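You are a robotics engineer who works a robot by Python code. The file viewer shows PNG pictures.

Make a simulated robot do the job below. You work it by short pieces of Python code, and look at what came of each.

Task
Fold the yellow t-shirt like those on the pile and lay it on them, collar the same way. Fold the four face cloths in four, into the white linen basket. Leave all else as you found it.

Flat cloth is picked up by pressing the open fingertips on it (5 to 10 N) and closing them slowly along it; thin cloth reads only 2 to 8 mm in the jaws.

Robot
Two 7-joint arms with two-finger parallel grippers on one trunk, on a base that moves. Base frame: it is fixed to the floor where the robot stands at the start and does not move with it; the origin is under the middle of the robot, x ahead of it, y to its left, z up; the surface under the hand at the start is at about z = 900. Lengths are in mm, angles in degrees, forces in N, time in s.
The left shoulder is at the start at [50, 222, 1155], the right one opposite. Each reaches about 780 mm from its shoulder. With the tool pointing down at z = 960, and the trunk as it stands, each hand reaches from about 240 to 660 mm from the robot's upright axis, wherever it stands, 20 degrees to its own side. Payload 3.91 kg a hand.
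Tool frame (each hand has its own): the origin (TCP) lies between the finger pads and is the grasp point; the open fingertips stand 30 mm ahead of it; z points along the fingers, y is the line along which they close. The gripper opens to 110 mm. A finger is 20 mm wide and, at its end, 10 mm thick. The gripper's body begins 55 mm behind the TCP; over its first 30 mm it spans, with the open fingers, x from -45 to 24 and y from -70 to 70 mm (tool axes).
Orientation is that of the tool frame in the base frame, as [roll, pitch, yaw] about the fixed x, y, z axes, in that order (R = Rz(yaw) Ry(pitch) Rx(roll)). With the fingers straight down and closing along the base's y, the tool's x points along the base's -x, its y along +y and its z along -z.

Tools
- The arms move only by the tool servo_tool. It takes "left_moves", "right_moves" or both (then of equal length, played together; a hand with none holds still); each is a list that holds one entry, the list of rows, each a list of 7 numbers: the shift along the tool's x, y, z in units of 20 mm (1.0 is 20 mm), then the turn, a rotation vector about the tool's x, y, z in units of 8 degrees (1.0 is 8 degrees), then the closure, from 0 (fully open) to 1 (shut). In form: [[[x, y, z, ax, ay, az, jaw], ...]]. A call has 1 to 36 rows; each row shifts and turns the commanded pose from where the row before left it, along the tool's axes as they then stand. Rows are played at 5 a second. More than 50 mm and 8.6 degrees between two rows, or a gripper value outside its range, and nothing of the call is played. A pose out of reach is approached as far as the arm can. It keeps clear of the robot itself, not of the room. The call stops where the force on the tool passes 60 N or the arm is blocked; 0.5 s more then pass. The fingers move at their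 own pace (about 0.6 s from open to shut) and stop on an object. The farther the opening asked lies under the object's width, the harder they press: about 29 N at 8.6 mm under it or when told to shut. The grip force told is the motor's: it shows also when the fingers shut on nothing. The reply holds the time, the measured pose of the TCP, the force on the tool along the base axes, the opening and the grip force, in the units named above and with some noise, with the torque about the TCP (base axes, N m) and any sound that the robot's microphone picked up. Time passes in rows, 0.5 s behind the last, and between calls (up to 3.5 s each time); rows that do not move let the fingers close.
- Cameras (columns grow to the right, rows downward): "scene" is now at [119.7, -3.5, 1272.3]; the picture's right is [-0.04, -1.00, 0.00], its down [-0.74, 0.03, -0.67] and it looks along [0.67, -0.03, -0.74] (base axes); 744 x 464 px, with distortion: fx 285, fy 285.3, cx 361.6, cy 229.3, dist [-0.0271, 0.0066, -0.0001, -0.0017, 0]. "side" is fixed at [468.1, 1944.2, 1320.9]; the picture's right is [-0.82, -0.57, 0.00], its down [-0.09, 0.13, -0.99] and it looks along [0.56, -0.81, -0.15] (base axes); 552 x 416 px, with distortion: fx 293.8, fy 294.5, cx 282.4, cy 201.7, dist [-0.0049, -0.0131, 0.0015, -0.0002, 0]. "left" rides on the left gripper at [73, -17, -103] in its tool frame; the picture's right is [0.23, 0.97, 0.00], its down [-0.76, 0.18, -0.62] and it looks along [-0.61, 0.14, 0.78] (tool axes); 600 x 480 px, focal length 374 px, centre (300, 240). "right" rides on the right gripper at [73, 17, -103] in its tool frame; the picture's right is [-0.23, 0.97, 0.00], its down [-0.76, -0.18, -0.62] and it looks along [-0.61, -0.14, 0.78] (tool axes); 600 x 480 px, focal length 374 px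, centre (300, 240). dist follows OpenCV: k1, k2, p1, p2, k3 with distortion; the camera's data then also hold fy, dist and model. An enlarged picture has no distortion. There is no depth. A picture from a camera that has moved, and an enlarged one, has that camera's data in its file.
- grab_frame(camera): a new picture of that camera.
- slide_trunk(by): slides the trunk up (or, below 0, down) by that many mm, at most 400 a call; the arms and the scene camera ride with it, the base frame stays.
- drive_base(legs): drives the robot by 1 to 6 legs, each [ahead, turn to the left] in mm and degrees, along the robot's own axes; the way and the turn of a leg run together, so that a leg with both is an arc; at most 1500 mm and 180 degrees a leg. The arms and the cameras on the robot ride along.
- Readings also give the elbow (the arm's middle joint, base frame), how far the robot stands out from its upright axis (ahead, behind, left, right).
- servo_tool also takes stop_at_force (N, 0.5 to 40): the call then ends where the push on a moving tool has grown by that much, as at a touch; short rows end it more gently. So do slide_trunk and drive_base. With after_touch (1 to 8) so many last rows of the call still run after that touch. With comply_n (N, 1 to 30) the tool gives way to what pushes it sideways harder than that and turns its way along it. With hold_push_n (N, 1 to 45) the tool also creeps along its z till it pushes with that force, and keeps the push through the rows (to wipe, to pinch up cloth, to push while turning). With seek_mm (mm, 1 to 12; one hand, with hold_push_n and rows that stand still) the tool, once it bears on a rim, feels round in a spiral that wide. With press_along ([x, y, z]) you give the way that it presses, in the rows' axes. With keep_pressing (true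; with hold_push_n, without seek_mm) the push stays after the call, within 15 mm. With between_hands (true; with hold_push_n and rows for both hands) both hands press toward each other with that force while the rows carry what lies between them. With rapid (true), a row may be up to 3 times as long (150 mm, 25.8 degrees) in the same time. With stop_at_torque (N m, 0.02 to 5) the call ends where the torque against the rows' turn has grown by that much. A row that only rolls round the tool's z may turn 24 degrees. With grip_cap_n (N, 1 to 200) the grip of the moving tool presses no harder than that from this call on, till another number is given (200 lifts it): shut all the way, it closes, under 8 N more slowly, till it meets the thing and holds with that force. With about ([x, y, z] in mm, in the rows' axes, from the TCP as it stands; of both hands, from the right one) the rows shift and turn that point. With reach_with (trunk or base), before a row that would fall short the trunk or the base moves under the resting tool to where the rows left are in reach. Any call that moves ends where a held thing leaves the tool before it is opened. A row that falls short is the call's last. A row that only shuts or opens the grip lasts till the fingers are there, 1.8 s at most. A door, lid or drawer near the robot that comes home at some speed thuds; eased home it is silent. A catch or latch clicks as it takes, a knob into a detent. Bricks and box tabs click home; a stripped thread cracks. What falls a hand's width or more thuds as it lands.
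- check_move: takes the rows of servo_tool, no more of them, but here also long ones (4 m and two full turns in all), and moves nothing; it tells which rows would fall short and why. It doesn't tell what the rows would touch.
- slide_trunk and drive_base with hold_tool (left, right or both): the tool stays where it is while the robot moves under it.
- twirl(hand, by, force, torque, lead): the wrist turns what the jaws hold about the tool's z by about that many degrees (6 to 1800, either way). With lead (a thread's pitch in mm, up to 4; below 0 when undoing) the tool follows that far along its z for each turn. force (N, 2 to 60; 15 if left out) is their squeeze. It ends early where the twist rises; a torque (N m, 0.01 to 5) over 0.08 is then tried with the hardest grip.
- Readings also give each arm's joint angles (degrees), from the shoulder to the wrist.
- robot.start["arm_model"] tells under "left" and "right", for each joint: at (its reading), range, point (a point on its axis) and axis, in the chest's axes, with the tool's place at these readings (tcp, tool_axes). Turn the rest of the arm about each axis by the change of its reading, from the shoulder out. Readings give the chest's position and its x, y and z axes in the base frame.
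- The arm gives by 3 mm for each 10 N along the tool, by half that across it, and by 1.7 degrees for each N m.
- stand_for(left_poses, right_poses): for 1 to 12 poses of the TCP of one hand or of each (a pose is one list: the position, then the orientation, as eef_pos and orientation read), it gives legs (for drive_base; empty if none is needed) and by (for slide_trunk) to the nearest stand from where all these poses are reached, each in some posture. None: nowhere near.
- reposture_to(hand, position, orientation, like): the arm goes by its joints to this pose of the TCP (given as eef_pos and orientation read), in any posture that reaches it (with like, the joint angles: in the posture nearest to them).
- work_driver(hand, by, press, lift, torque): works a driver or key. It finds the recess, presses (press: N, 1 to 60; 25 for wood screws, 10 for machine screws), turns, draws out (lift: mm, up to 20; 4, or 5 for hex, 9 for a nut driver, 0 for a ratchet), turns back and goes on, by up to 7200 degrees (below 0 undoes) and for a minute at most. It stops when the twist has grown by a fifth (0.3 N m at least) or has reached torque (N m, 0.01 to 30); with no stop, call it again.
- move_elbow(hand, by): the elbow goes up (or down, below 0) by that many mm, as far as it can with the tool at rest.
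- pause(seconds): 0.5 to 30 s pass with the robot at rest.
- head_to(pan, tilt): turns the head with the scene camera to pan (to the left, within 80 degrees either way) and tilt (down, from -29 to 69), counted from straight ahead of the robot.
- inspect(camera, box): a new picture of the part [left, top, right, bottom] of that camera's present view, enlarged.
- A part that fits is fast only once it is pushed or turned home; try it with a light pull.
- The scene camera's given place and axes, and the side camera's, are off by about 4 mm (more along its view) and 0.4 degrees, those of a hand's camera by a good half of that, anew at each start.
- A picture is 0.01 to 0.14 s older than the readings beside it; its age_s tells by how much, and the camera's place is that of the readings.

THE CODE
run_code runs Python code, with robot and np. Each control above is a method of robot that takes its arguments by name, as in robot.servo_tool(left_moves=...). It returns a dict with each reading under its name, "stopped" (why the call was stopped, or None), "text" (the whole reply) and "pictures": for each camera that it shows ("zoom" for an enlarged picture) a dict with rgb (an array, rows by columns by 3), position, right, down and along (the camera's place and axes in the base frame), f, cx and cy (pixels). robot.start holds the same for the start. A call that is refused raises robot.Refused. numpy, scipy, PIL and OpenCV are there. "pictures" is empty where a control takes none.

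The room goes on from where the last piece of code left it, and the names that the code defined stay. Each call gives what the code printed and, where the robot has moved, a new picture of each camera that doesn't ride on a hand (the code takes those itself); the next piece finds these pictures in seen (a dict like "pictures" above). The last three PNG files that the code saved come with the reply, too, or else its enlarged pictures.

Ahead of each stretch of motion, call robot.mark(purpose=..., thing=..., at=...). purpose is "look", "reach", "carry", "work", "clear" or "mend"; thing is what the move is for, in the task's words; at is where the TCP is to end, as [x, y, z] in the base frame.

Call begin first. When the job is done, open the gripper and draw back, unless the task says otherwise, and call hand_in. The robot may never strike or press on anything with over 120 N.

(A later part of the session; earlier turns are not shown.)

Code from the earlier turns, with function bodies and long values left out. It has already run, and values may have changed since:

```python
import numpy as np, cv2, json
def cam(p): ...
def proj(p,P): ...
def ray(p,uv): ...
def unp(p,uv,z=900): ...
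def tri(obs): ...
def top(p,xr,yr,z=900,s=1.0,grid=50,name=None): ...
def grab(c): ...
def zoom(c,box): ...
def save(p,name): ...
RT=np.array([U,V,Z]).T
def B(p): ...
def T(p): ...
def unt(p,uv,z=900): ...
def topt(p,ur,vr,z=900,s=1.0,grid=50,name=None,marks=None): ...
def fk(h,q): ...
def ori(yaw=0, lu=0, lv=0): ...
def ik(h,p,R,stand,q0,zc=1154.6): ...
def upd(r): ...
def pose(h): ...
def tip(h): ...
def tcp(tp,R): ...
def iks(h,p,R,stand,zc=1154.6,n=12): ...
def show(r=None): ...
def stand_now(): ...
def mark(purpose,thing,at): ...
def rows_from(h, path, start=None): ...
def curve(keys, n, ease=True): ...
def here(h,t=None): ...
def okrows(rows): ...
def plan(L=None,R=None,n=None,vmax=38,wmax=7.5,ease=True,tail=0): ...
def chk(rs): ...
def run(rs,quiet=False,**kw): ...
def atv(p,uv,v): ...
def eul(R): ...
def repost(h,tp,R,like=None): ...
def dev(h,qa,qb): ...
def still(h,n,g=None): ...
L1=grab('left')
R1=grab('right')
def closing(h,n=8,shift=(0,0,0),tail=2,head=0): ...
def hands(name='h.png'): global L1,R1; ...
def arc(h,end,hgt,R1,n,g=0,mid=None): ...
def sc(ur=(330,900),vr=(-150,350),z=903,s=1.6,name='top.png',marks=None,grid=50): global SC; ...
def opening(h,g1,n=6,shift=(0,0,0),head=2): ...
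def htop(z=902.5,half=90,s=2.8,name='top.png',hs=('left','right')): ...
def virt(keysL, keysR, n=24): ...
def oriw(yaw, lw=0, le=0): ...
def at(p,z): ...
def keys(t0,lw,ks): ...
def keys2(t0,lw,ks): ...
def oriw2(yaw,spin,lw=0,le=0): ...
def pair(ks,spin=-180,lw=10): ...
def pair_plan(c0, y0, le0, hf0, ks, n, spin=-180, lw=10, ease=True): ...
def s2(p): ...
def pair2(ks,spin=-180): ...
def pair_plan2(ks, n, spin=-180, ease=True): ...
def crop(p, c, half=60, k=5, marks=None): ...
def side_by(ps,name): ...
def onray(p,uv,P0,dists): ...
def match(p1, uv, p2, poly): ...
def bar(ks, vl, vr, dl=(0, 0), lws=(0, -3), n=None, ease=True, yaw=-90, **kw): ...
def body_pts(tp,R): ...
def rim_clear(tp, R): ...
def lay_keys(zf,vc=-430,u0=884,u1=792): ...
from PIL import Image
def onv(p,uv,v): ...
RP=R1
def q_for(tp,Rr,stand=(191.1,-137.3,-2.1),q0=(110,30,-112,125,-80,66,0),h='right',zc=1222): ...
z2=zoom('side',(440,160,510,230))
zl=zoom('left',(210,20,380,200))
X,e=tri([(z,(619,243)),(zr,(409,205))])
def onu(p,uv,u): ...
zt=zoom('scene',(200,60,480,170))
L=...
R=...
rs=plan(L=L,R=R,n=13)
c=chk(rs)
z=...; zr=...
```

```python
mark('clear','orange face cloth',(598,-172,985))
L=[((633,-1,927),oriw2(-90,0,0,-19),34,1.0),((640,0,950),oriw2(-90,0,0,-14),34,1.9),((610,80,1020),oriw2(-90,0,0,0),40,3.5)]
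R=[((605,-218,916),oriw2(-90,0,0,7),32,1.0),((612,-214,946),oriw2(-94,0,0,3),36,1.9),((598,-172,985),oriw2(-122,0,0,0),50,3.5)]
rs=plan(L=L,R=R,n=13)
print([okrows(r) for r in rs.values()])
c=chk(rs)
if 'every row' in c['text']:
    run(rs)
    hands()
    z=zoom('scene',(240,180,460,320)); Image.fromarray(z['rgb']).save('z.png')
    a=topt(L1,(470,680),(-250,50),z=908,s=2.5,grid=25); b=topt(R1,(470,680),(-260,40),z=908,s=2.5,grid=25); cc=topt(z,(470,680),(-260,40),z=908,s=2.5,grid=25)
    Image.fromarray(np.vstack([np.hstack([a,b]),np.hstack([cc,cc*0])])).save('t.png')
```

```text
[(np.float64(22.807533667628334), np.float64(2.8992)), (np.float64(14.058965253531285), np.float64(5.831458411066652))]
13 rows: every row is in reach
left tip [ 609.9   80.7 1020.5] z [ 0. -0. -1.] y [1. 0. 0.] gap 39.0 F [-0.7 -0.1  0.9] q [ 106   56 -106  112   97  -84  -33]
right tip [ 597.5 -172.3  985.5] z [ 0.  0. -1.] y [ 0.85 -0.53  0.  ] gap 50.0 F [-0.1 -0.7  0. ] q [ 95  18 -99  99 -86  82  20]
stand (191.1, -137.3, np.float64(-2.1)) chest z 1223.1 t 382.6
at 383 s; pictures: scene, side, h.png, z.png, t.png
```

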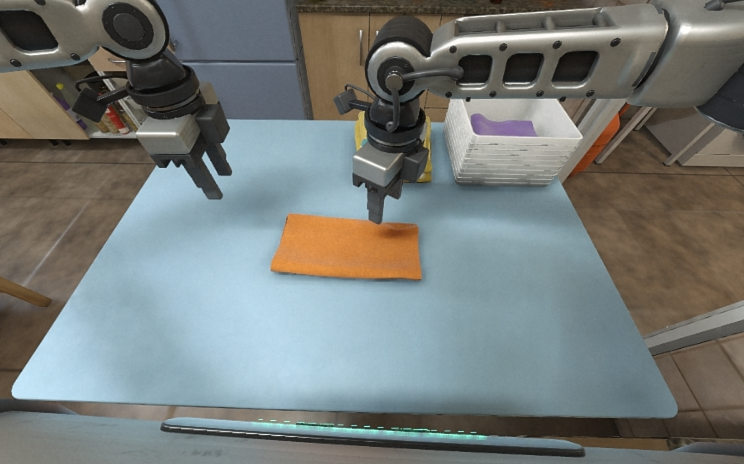

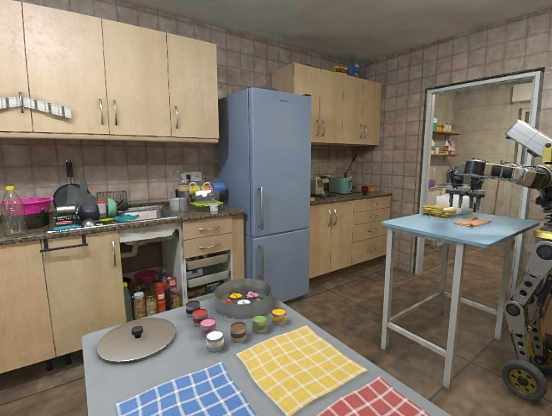

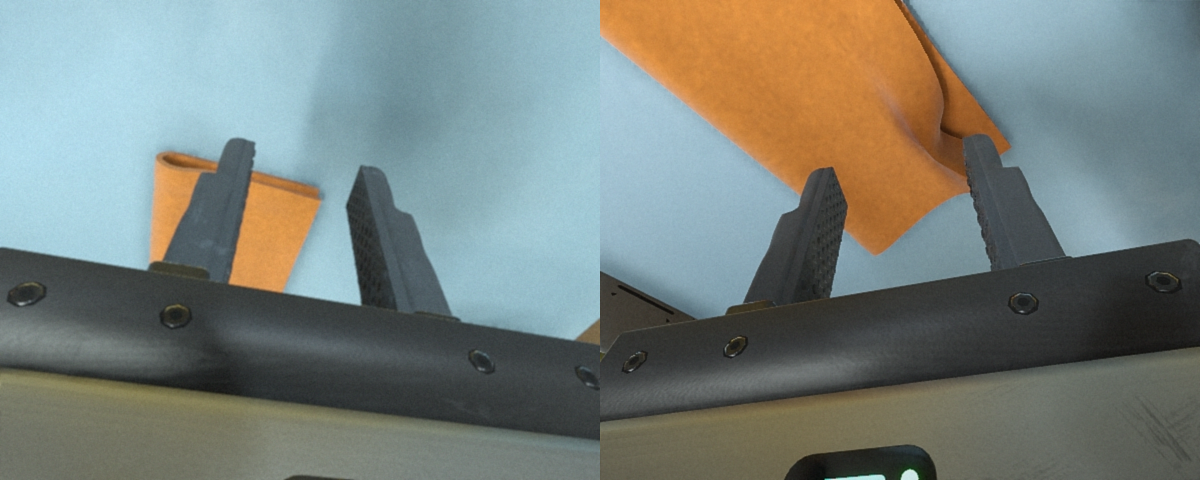

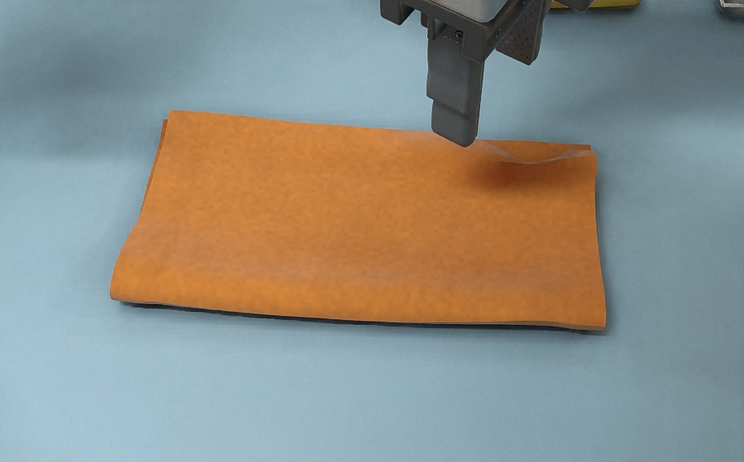

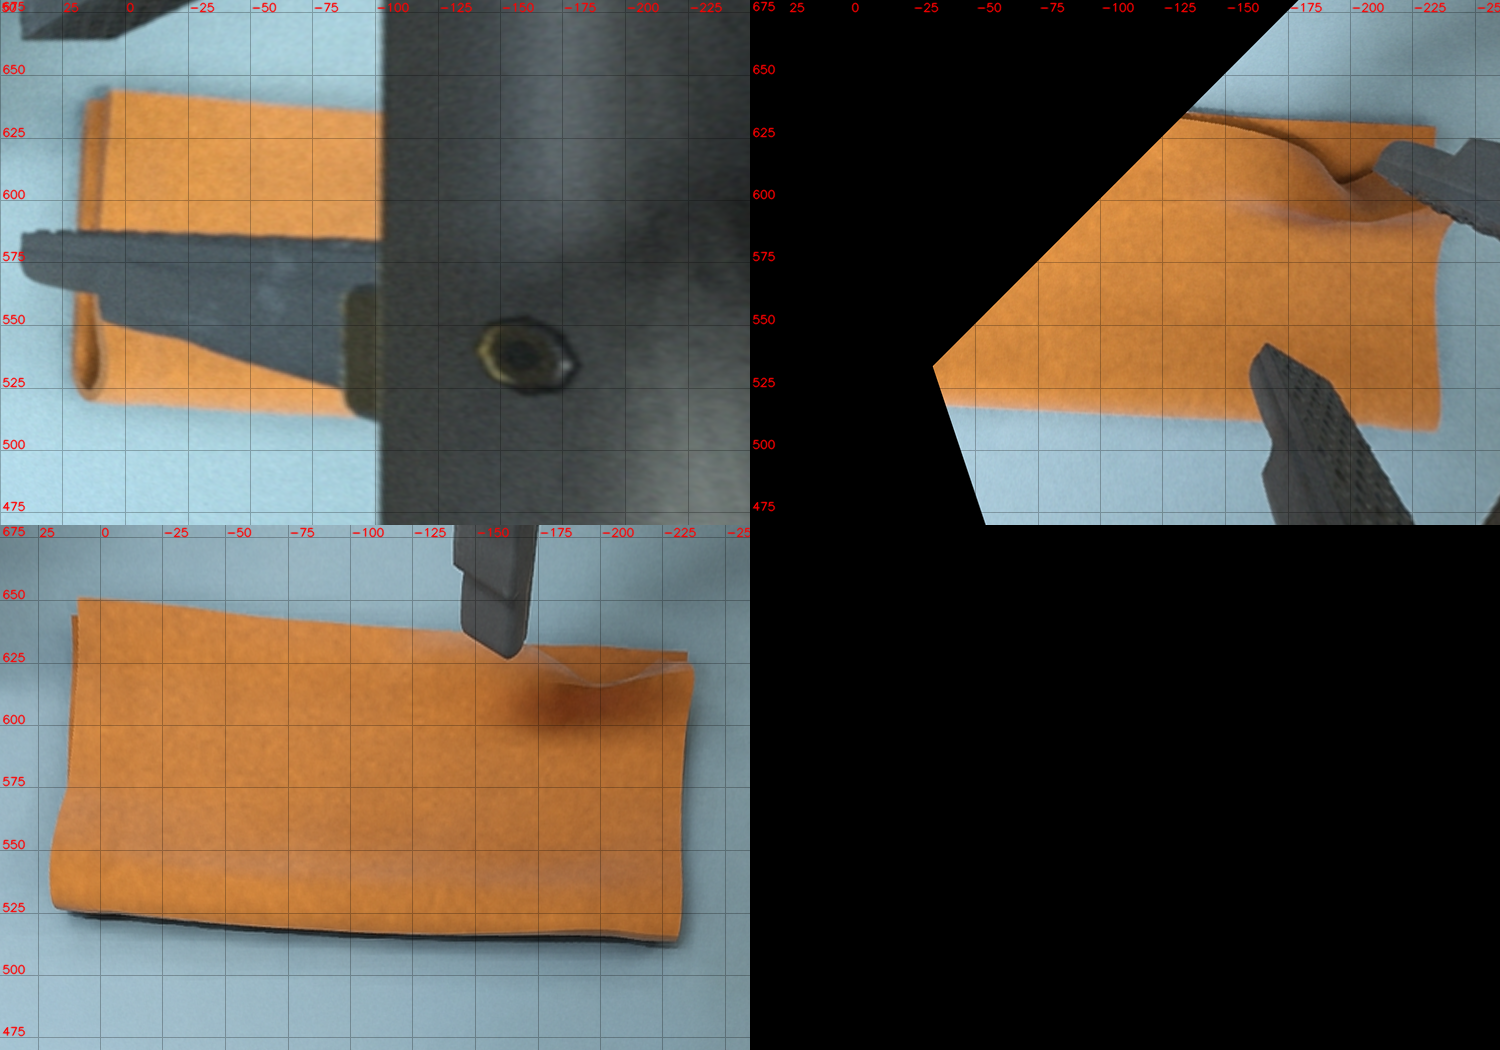

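```python
mark('reach','orange face cloth',(575,-110,913))
R=[((581,-120,950),oriw2(-173,0,0,0),70,1.6),((575,-110,925),oriw2(-183,0,0,0),70,2.3),((575,-110,913),oriw2(-183,0,0,0),70,2.8)]
rs=plan(R=R,wmax=7.8)
print([okrows(r) for r in rs.values()])
c=chk(rs)
if 'every row' in c['text']:
    run(rs)
    mark('work','orange face cloth',(575,-110,905))
    run({'right':closing('right',10,head=4,tail=3)},hold_push_n=10)
    hands()
    z=zoom('scene',(240,180,460,320)); Image.fromarray(z['rgb']).save('z.png')
```

```text
[(np.float64(9.799800202044937), np.float64(7.445630342690939))]
15 rows: every row is in reach
left tip [ 609.9   80.4 1020.1] z [ 0. -0. -1.] y [1. 0. 0.] gap 39.0 F [-0.6 -1.   0. ] q [ 106   56 -106  112   97  -84  -33]
right tip [ 575.2 -109.8  912.5] z [-0.  0. -1.] y [-0.05 -1.   -0.  ] gap 69.0 F [ 0.1 -0.5  0.2] q [  88    6 -105   92  -92   75   88]
stand (191.1, -137.3, np.float64(-2.1)) chest z 1223.9 t 385.8
left tip [ 609.3   80.4 1020.4] z [ 0. -0. -1.] y [1. 0. 0.] gap 39.0 F [-1.  -0.4  0.9] q [ 106   56 -106  112   97  -84  -33]
right tip [ 575.8 -109.4  906. ] z [ 0.  0. -1.] y [-0.05 -1.   -0.  ] gap 11.0 F [-1.4 -0.6  9.5] q [  87    6 -106   92  -93   74   88]
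stand (191.1, -137.3, np.float64(-2.1)) chest z 1224.0 t 391.2
at 391 s; pictures: scene, side, h.png, z.png
```

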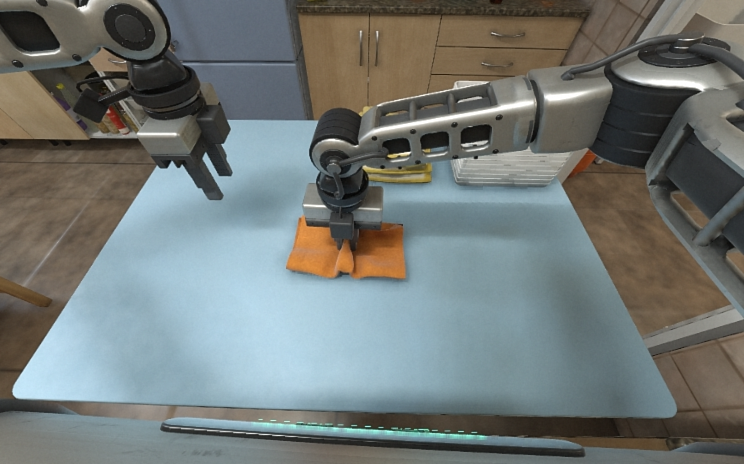

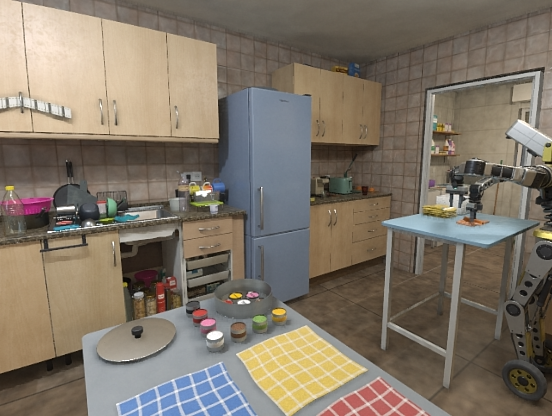

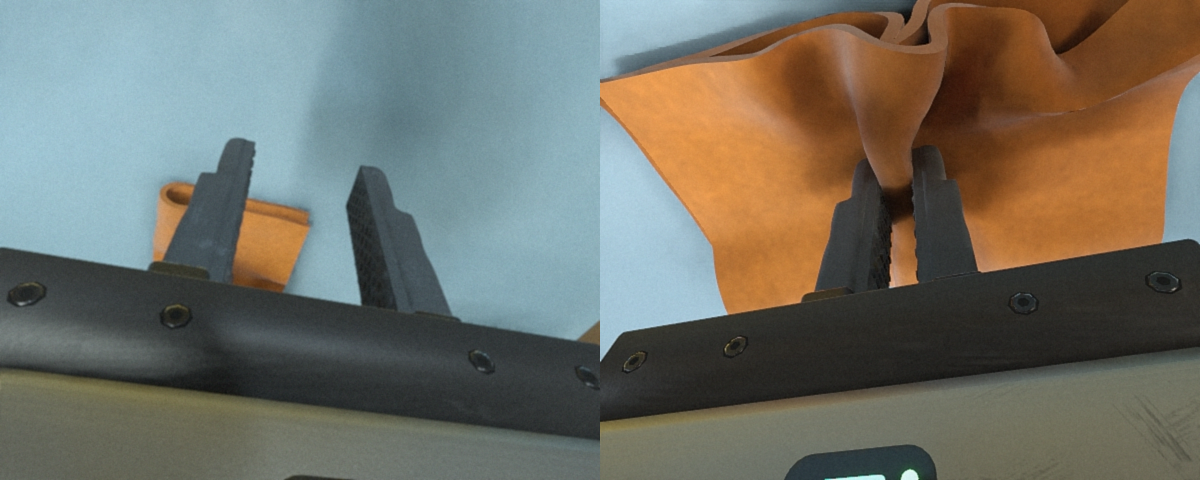

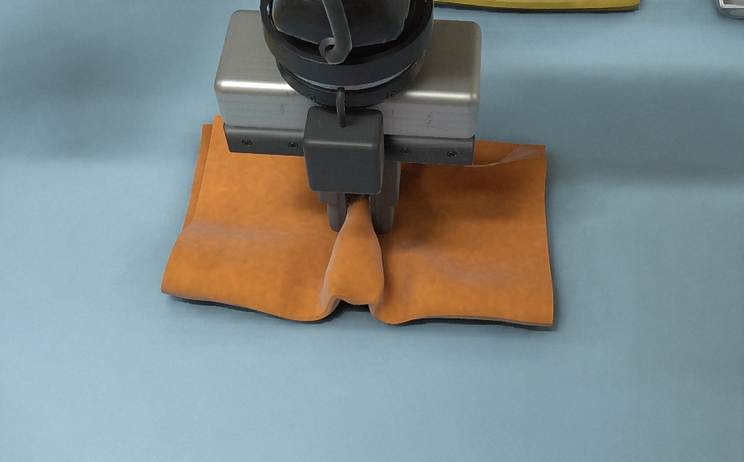

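```python
mark('carry','orange face cloth',(868,-428,1118))
R=[((576,-110,968),oriw2(-182,0,0,0),0,1.2),((610,-160,1085),oriw2(-158,0,0,2),0,2.5),((725,-290,1166),oriw2(-120,0,0,14),0,3.8),((845,-420,1158),oriw2(-93,0,0,30),0,5.1),((868,-428,1124),oriw2(-90,0,0,36),0,5.9)]
rs=plan(R=R,vmax=36)
print([okrows(r) for r in rs.values()],len(rs['right']))
c=chk(rs)
if 'every row' in c['text']:
    run(rs)
    hands()
    z=zoom('scene',(420,20,620,180)); Image.fromarray(z['rgb']).save('z.png')
    z2=zoom('side',(400,160,510,240)); Image.fromarray(z2['rgb']).save('z2.png')
    Image.fromarray(R1['rgb']).resize((1200,960)).save('r.png')
```

```text
[(np.float64(35.166343511943346), np.float64(6.633468884377162))] 34
34 rows: every row is in reach
left tip [ 610.    80.4 1020.1] z [ 0. -0. -1.] y [1. 0. 0.] gap 39.0 F [-0.5 -0.6  1.3] q [ 106   56 -106  112   97  -84  -33]
right tip [ 866.5 -429.2 1118.8] z [ 0.58 -0.01 -0.81] y [0.81 0.   0.58] gap 9.5 F [ 1.4 -0.4  2.1] q [  99   38  -91   66 -102   65  -61]
stand (191.1, -137.3, np.float64(-2.1)) chest z 1223.9 t 398.5
at 399 s; pictures: scene, side, z.png, z2.png, r.png
```

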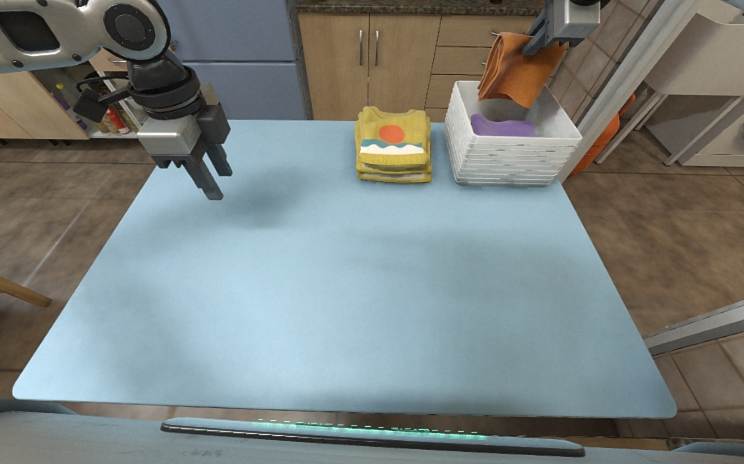

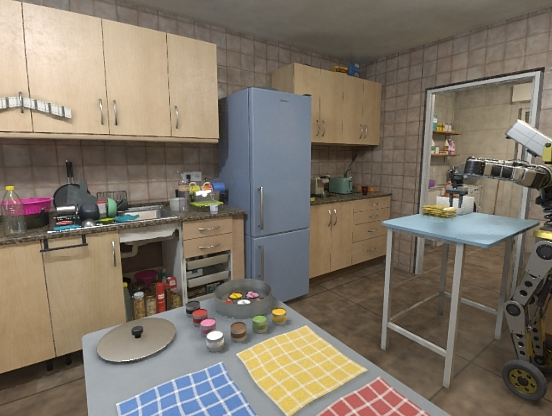

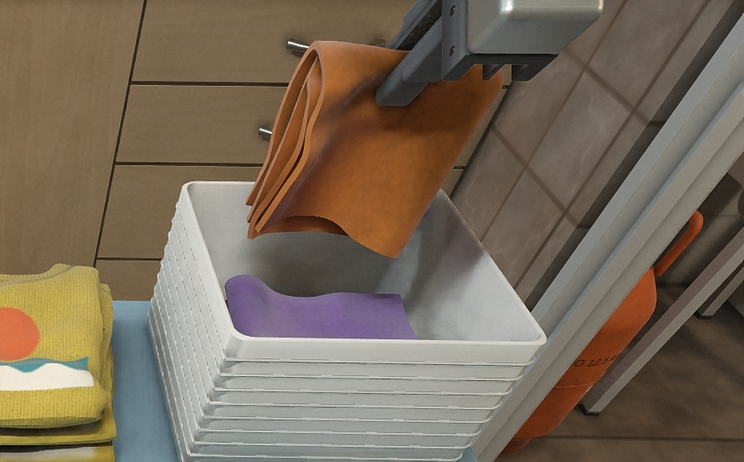

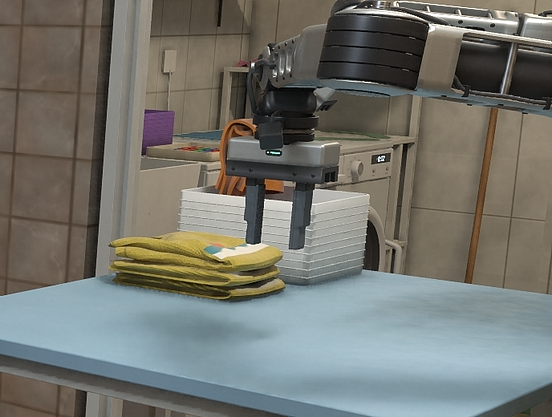

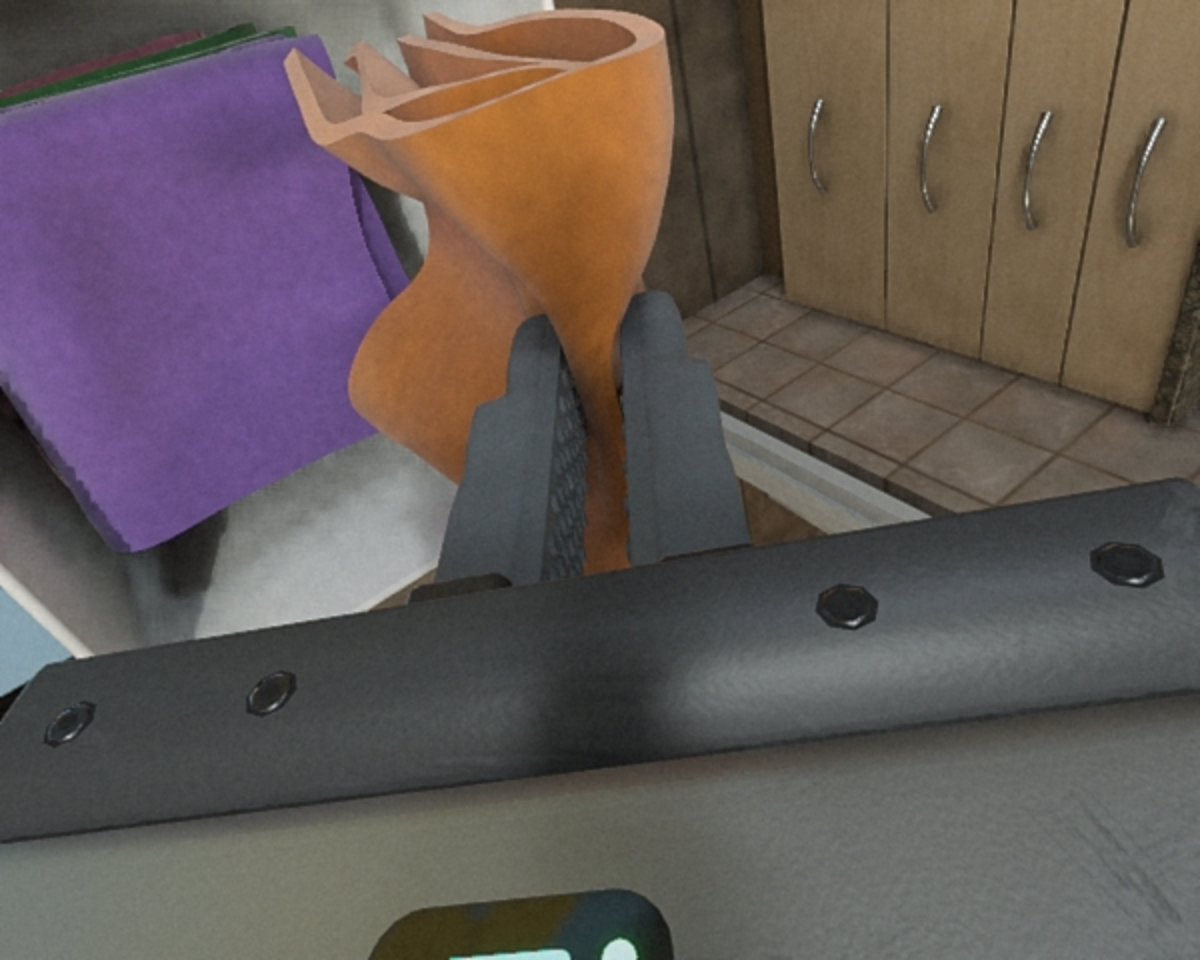

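```python
X,e=tri([(RP,(283,224)),(R1,(64,276))]); print('purple nose -v',T(X),e)
X,e=tri([(RP,(441,17)),(R1,(158,18))]); print('purple far +v',T(X),e)
X,e=tri([(z,(249,238)),(R1,(146,26))]); print('near leaf +v',T(X),e)
X,e=tri([(z,(247,204)),(R1,(214,8))]); print('far leaf +v',T(X),e)
X,e=tri([(z,(397,257)),(R1,(177,204))]); print('near leaf -v',T(X),e)
```

```text
purple nose -v [ 750.8 -488.6  981.5] [0.2, 0.2]
purple far +v [ 880.6 -372.5  965.4] [0.9, 0.9]
near leaf +v [ 858.6 -368.7 1022.7] [2.0, 2.0]
far leaf +v [ 891.9 -371.1 1030.4] [1.0, 1.0]
near leaf -v [ 830.9 -460.7 1025.7] [1.4, 1.4]
at 399 s; pictures: none, as the robot has not moved
```

```python
ks=[(880,1100,38,0.9),(903,1083,42,1.9),(904,1064,40,2.6),(872,1050,33,3.7),(838,1036,23,4.8),(807,1018,12,5.9),(788,1005,5,6.9)]
R=[((u,-428,z),oriw2(-90,0,0,le),0,t) for u,z,le,t in ks]
rs=plan(R=R,n=19,ease=False)
print([okrows(r) for r in rs.values()],len(rs['right']))
c=chk(rs)
if 'every row' in c['text']:
    mark('carry','orange face cloth',(788,-428,1005))
    run(rs)
    hands()
    z=zoom('scene',(420,40,620,200)); Image.fromarray(z['rgb']).save('z.png')
    Image.fromarray(R1['rgb']).resize((1200,960)).save('r.png')
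```

```text
[(np.float64(12.995344551030573), np.float64(3.6312))] 19
19 rows: every row is in reach
left tip [ 609.9   80.5 1020.1] z [ 0. -0. -1.] y [1. 0. 0.] gap 39.0 F [ 0.2 -0.2  0.8] q [ 106   56 -106  112   97  -84  -33]
right tip [ 788.8 -426.8 1004.7] z [ 0.09 -0.   -1.  ] y [ 1.   -0.    0.09] gap 9.0 F [ 1.6 -1.5 -0.7] q [ 92  32 -94  54 -89  84 -69]
stand (191.1, -137.3, np.float64(-2.1)) chest z 1224.1 t 403.1
at 403 s; pictures: scene, side, h.png, z.png, r.png
```

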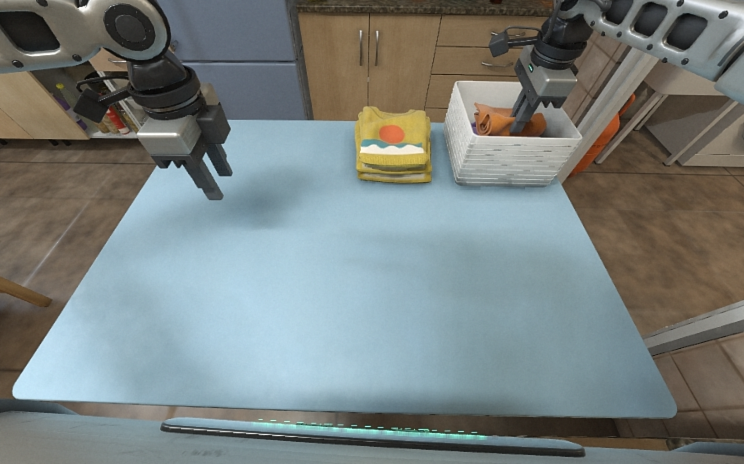

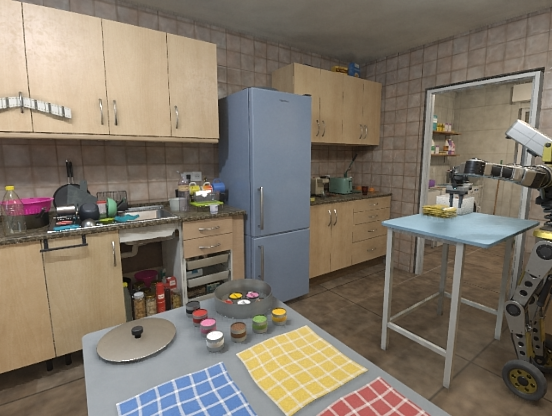

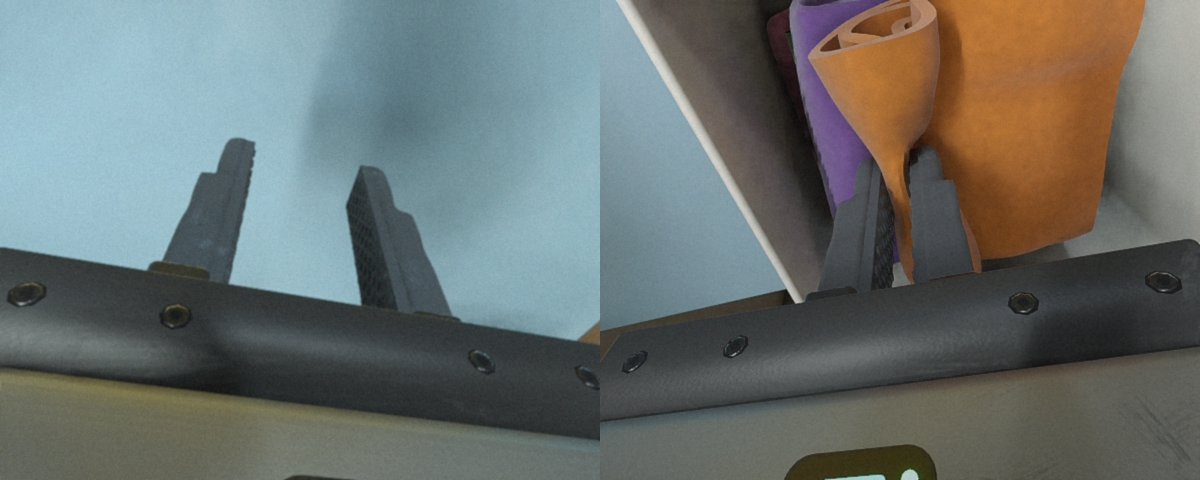

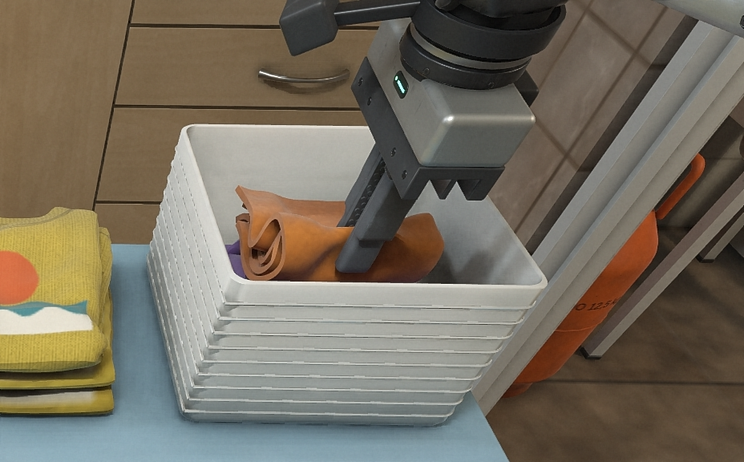

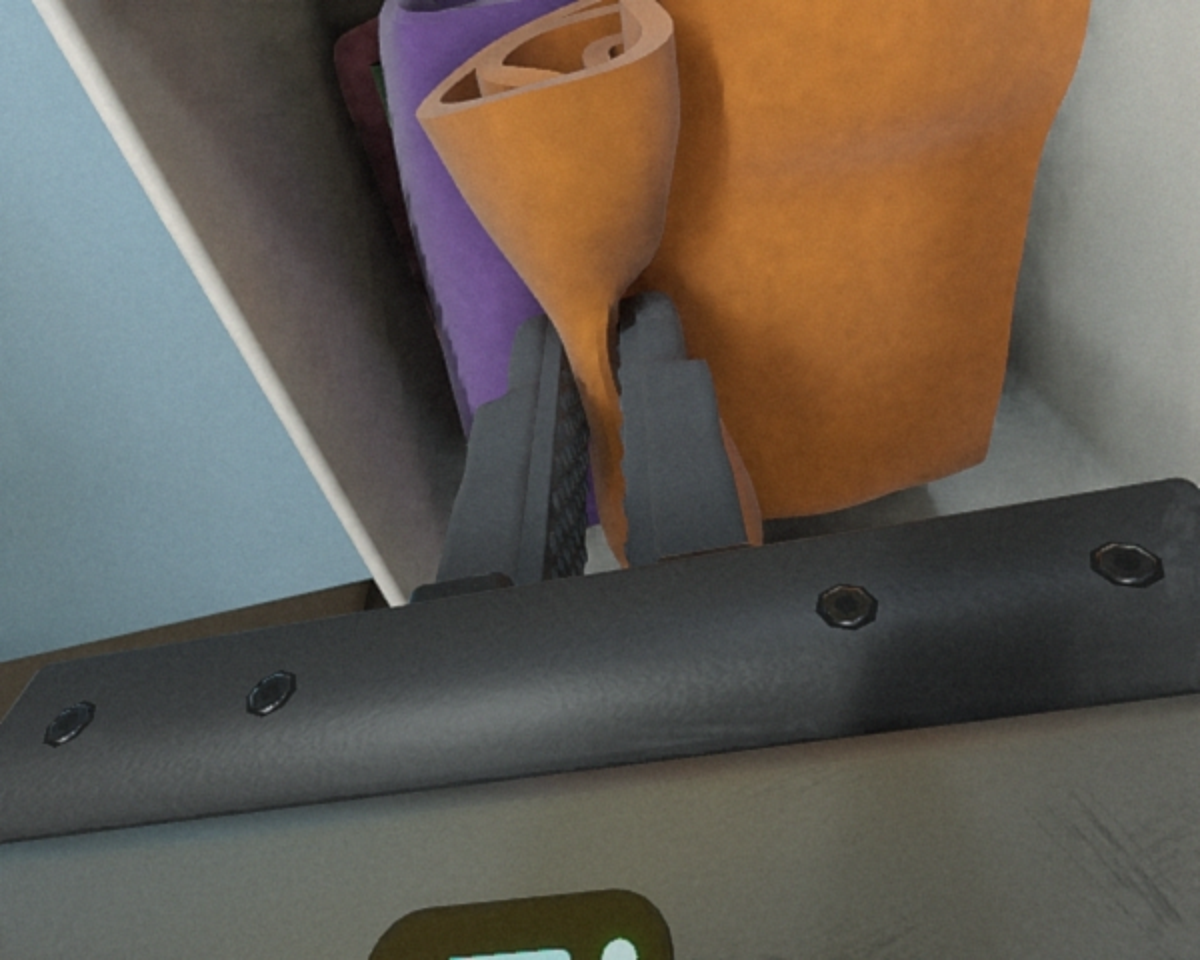

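```python
R=[((783,-427,1002),oriw2(-90,0,0,14),4,0.8),((775,-427,1001),oriw2(-90,0,0,15),25,1.7),((768,-426,1034),oriw2(-90,0,0,11),28,2.7),((776,-392,1112),oriw2(-90,0,0,4),36,4.0)]
print([rim_clear(np.array(k[0],float),k[1]) for k in R])
rs=plan(R=R,n=13)
for r in rs['right']: r[6]=min(1.0,max(0.0,r[6]))
print([okrows(r) for r in rs.values()],[round(110*(1-r[6])) for r in rs['right']])
c=chk(rs)
if 'every row' in c['text']:
    mark('clear','orange face cloth',(776,-392,1112))
    run(rs)
    hands()
    z=zoom('scene',(420,40,620,200)); Image.fromarray(z['rgb']).save('z.png')
    topt(R1,(720,960),(-550,-310),z=1000,s=3,grid=25,name='t.png')
```

```text
[48.9, 49.2, 85.6, 167.6]
[(np.float64(20.86037976643762), np.float64(3.3018112847344865))] [1, 2, 4, 10, 19, 25, 26, 28, 29, 31, 33, 35, 36]
13 rows: every row is in reach
left tip [ 609.9   80.5 1020. ] z [ 0. -0. -1.] y [1. 0. 0.] gap 39.0 F [0.3 0.  0.8] q [ 106   56 -106  112   97  -84  -33]
right tip [ 776.1 -392.3 1112.4] z [ 0.07  0.01 -1.  ] y [ 1.   -0.    0.07] gap 36.2 F [ 0.4 -1.  -1. ] q [102  28 -91  54 -86  96 -66]
stand (191.1, -137.3, np.float64(-2.1)) chest z 1224.1 t 406.4
at 406 s; pictures: scene, side, h.png, z.png, t.png
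```

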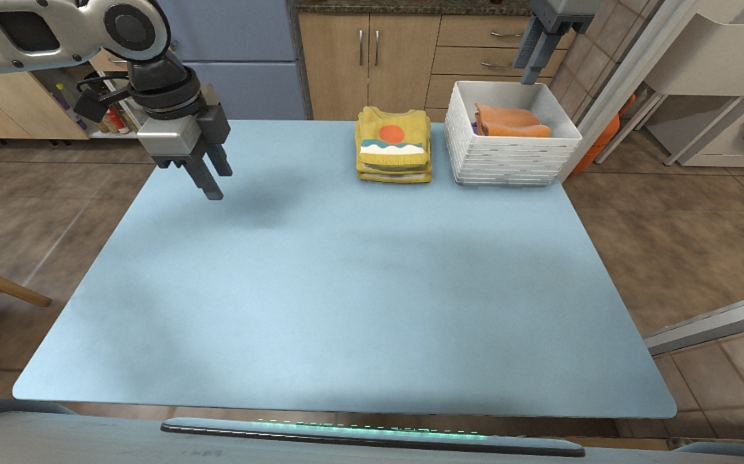

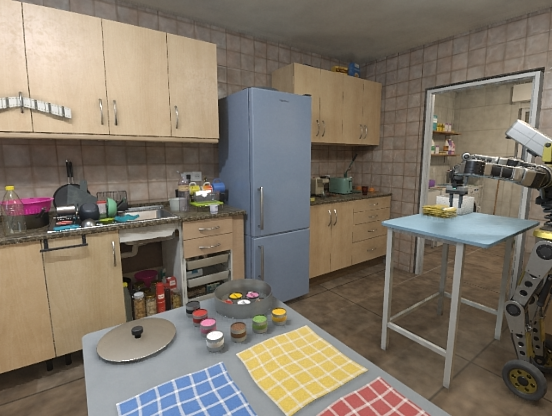

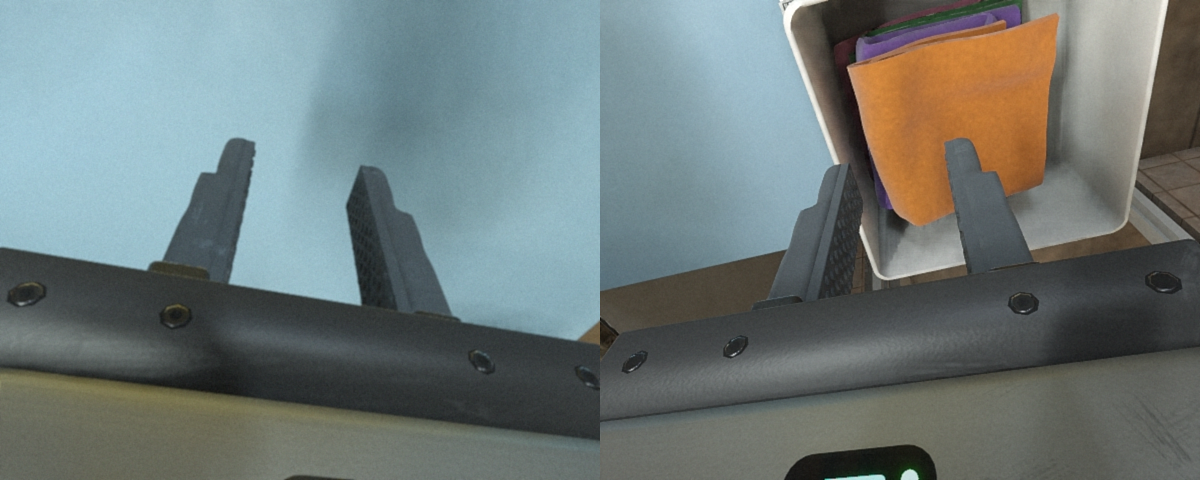

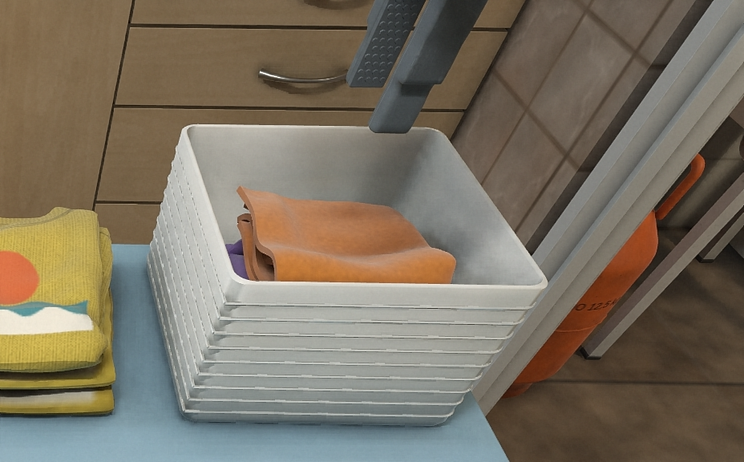

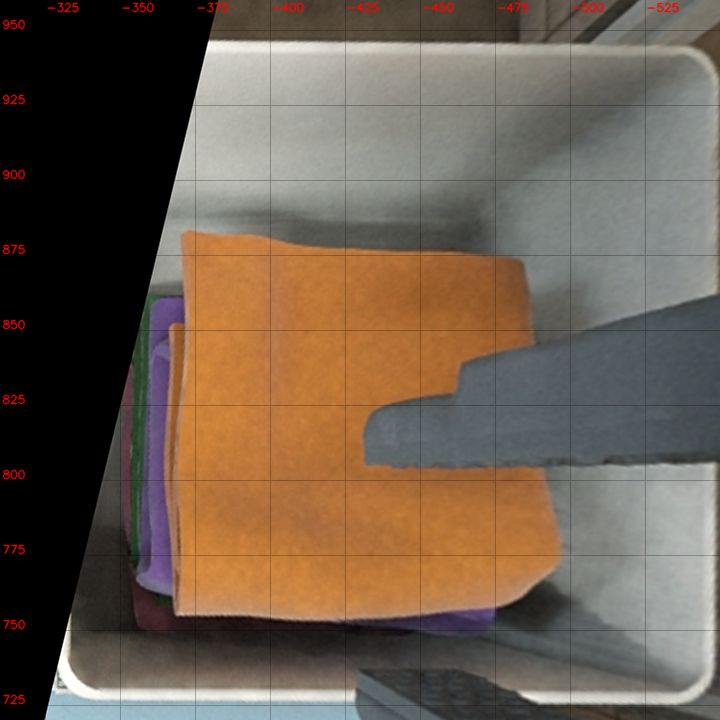

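```python
za=zoom('scene',(458,92,558,154)); Image.fromarray(za['rgb']).save('za.png')
zb=zoom('right',(220,0,480,130)); Image.fromarray(zb['rgb']).resize((1200,960)).save('zb.png')
zc=zoom('scene',(464,96,504,140)); Image.fromarray(zc['rgb']).save('zc.png')
X,e=tri([(z,(238,187)),(R1,(458,14))]); print('top far +v',T(X),e)
X,e=tri([(z,(392,207)),(R1,(441,184))]); print('top far -v',T(X),e)
X,e=tri([(z,(274,262)),(R1,(248,66))]); print('nose +v',T(X),e)
X,e=tri([(z,(454,257)),(R1,(316,225))]); print('nose -v',T(X),e)
X,e=tri([(z,(238,214)),(R1,(404,20))]); print('2nd corner',T(X),e)
```

```text
top far +v [ 880.7 -369.5 1006.1] [0.5, 0.5]
top far -v [ 874.8 -487.8  994.8] [0.0, 0.0]
nose +v [ 759.5 -361.7 1024.7] [2.0, 2.0]
nose -v [ 772.9 -481.7 1020.5] [0.5, 0.5]
2nd corner [ 851.5 -365.3 1001.9] [1.2, 1.2]
at 406 s; pictures: za.png, zb.png, zc.png
```

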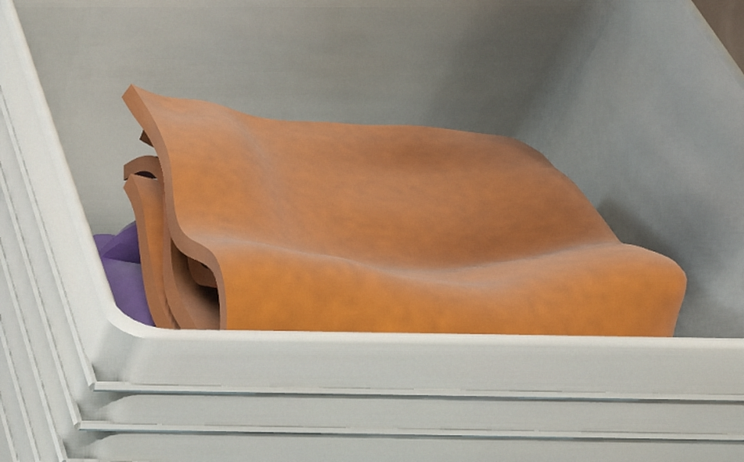

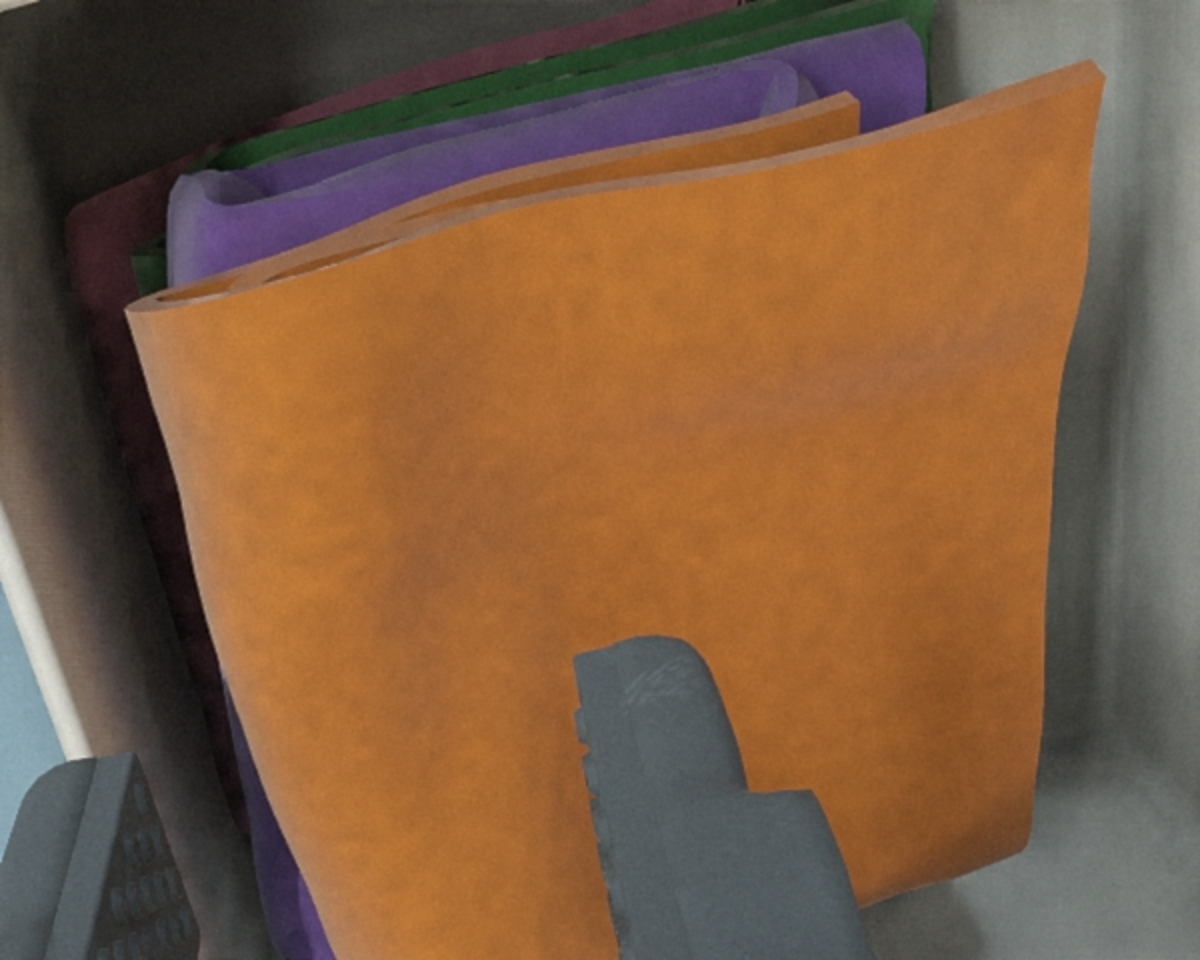

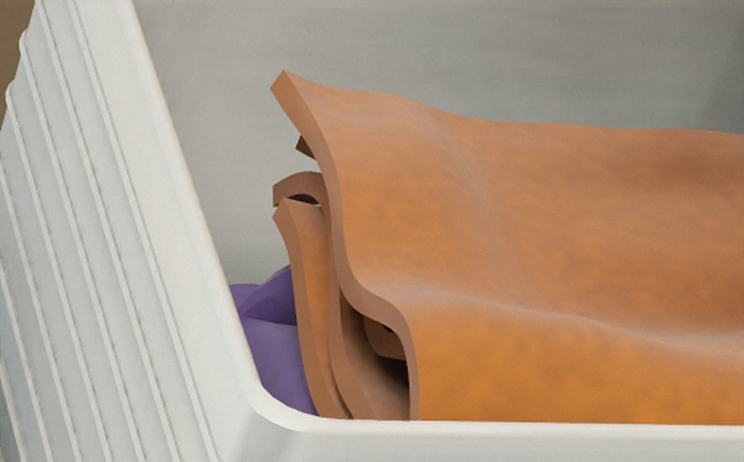

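```python
zb=zoom('right',(350,0,460,70)); Image.fromarray(zb['rgb']).resize((1200,960)).save('zb.png')
zc=zoom('scene',(466,114,490,136)); Image.fromarray(zc['rgb']).save('zc.png')
a=topt(RP,(740,900),(-440,-330),z=980,s=6,grid=10); b=topt(R1,(740,900),(-440,-330),z=980,s=6,grid=10)
Image.fromarray(np.hstack([a,b])).save('t.png')
```

```text
at 406 s; pictures: zb.png, zc.png, t.png
```

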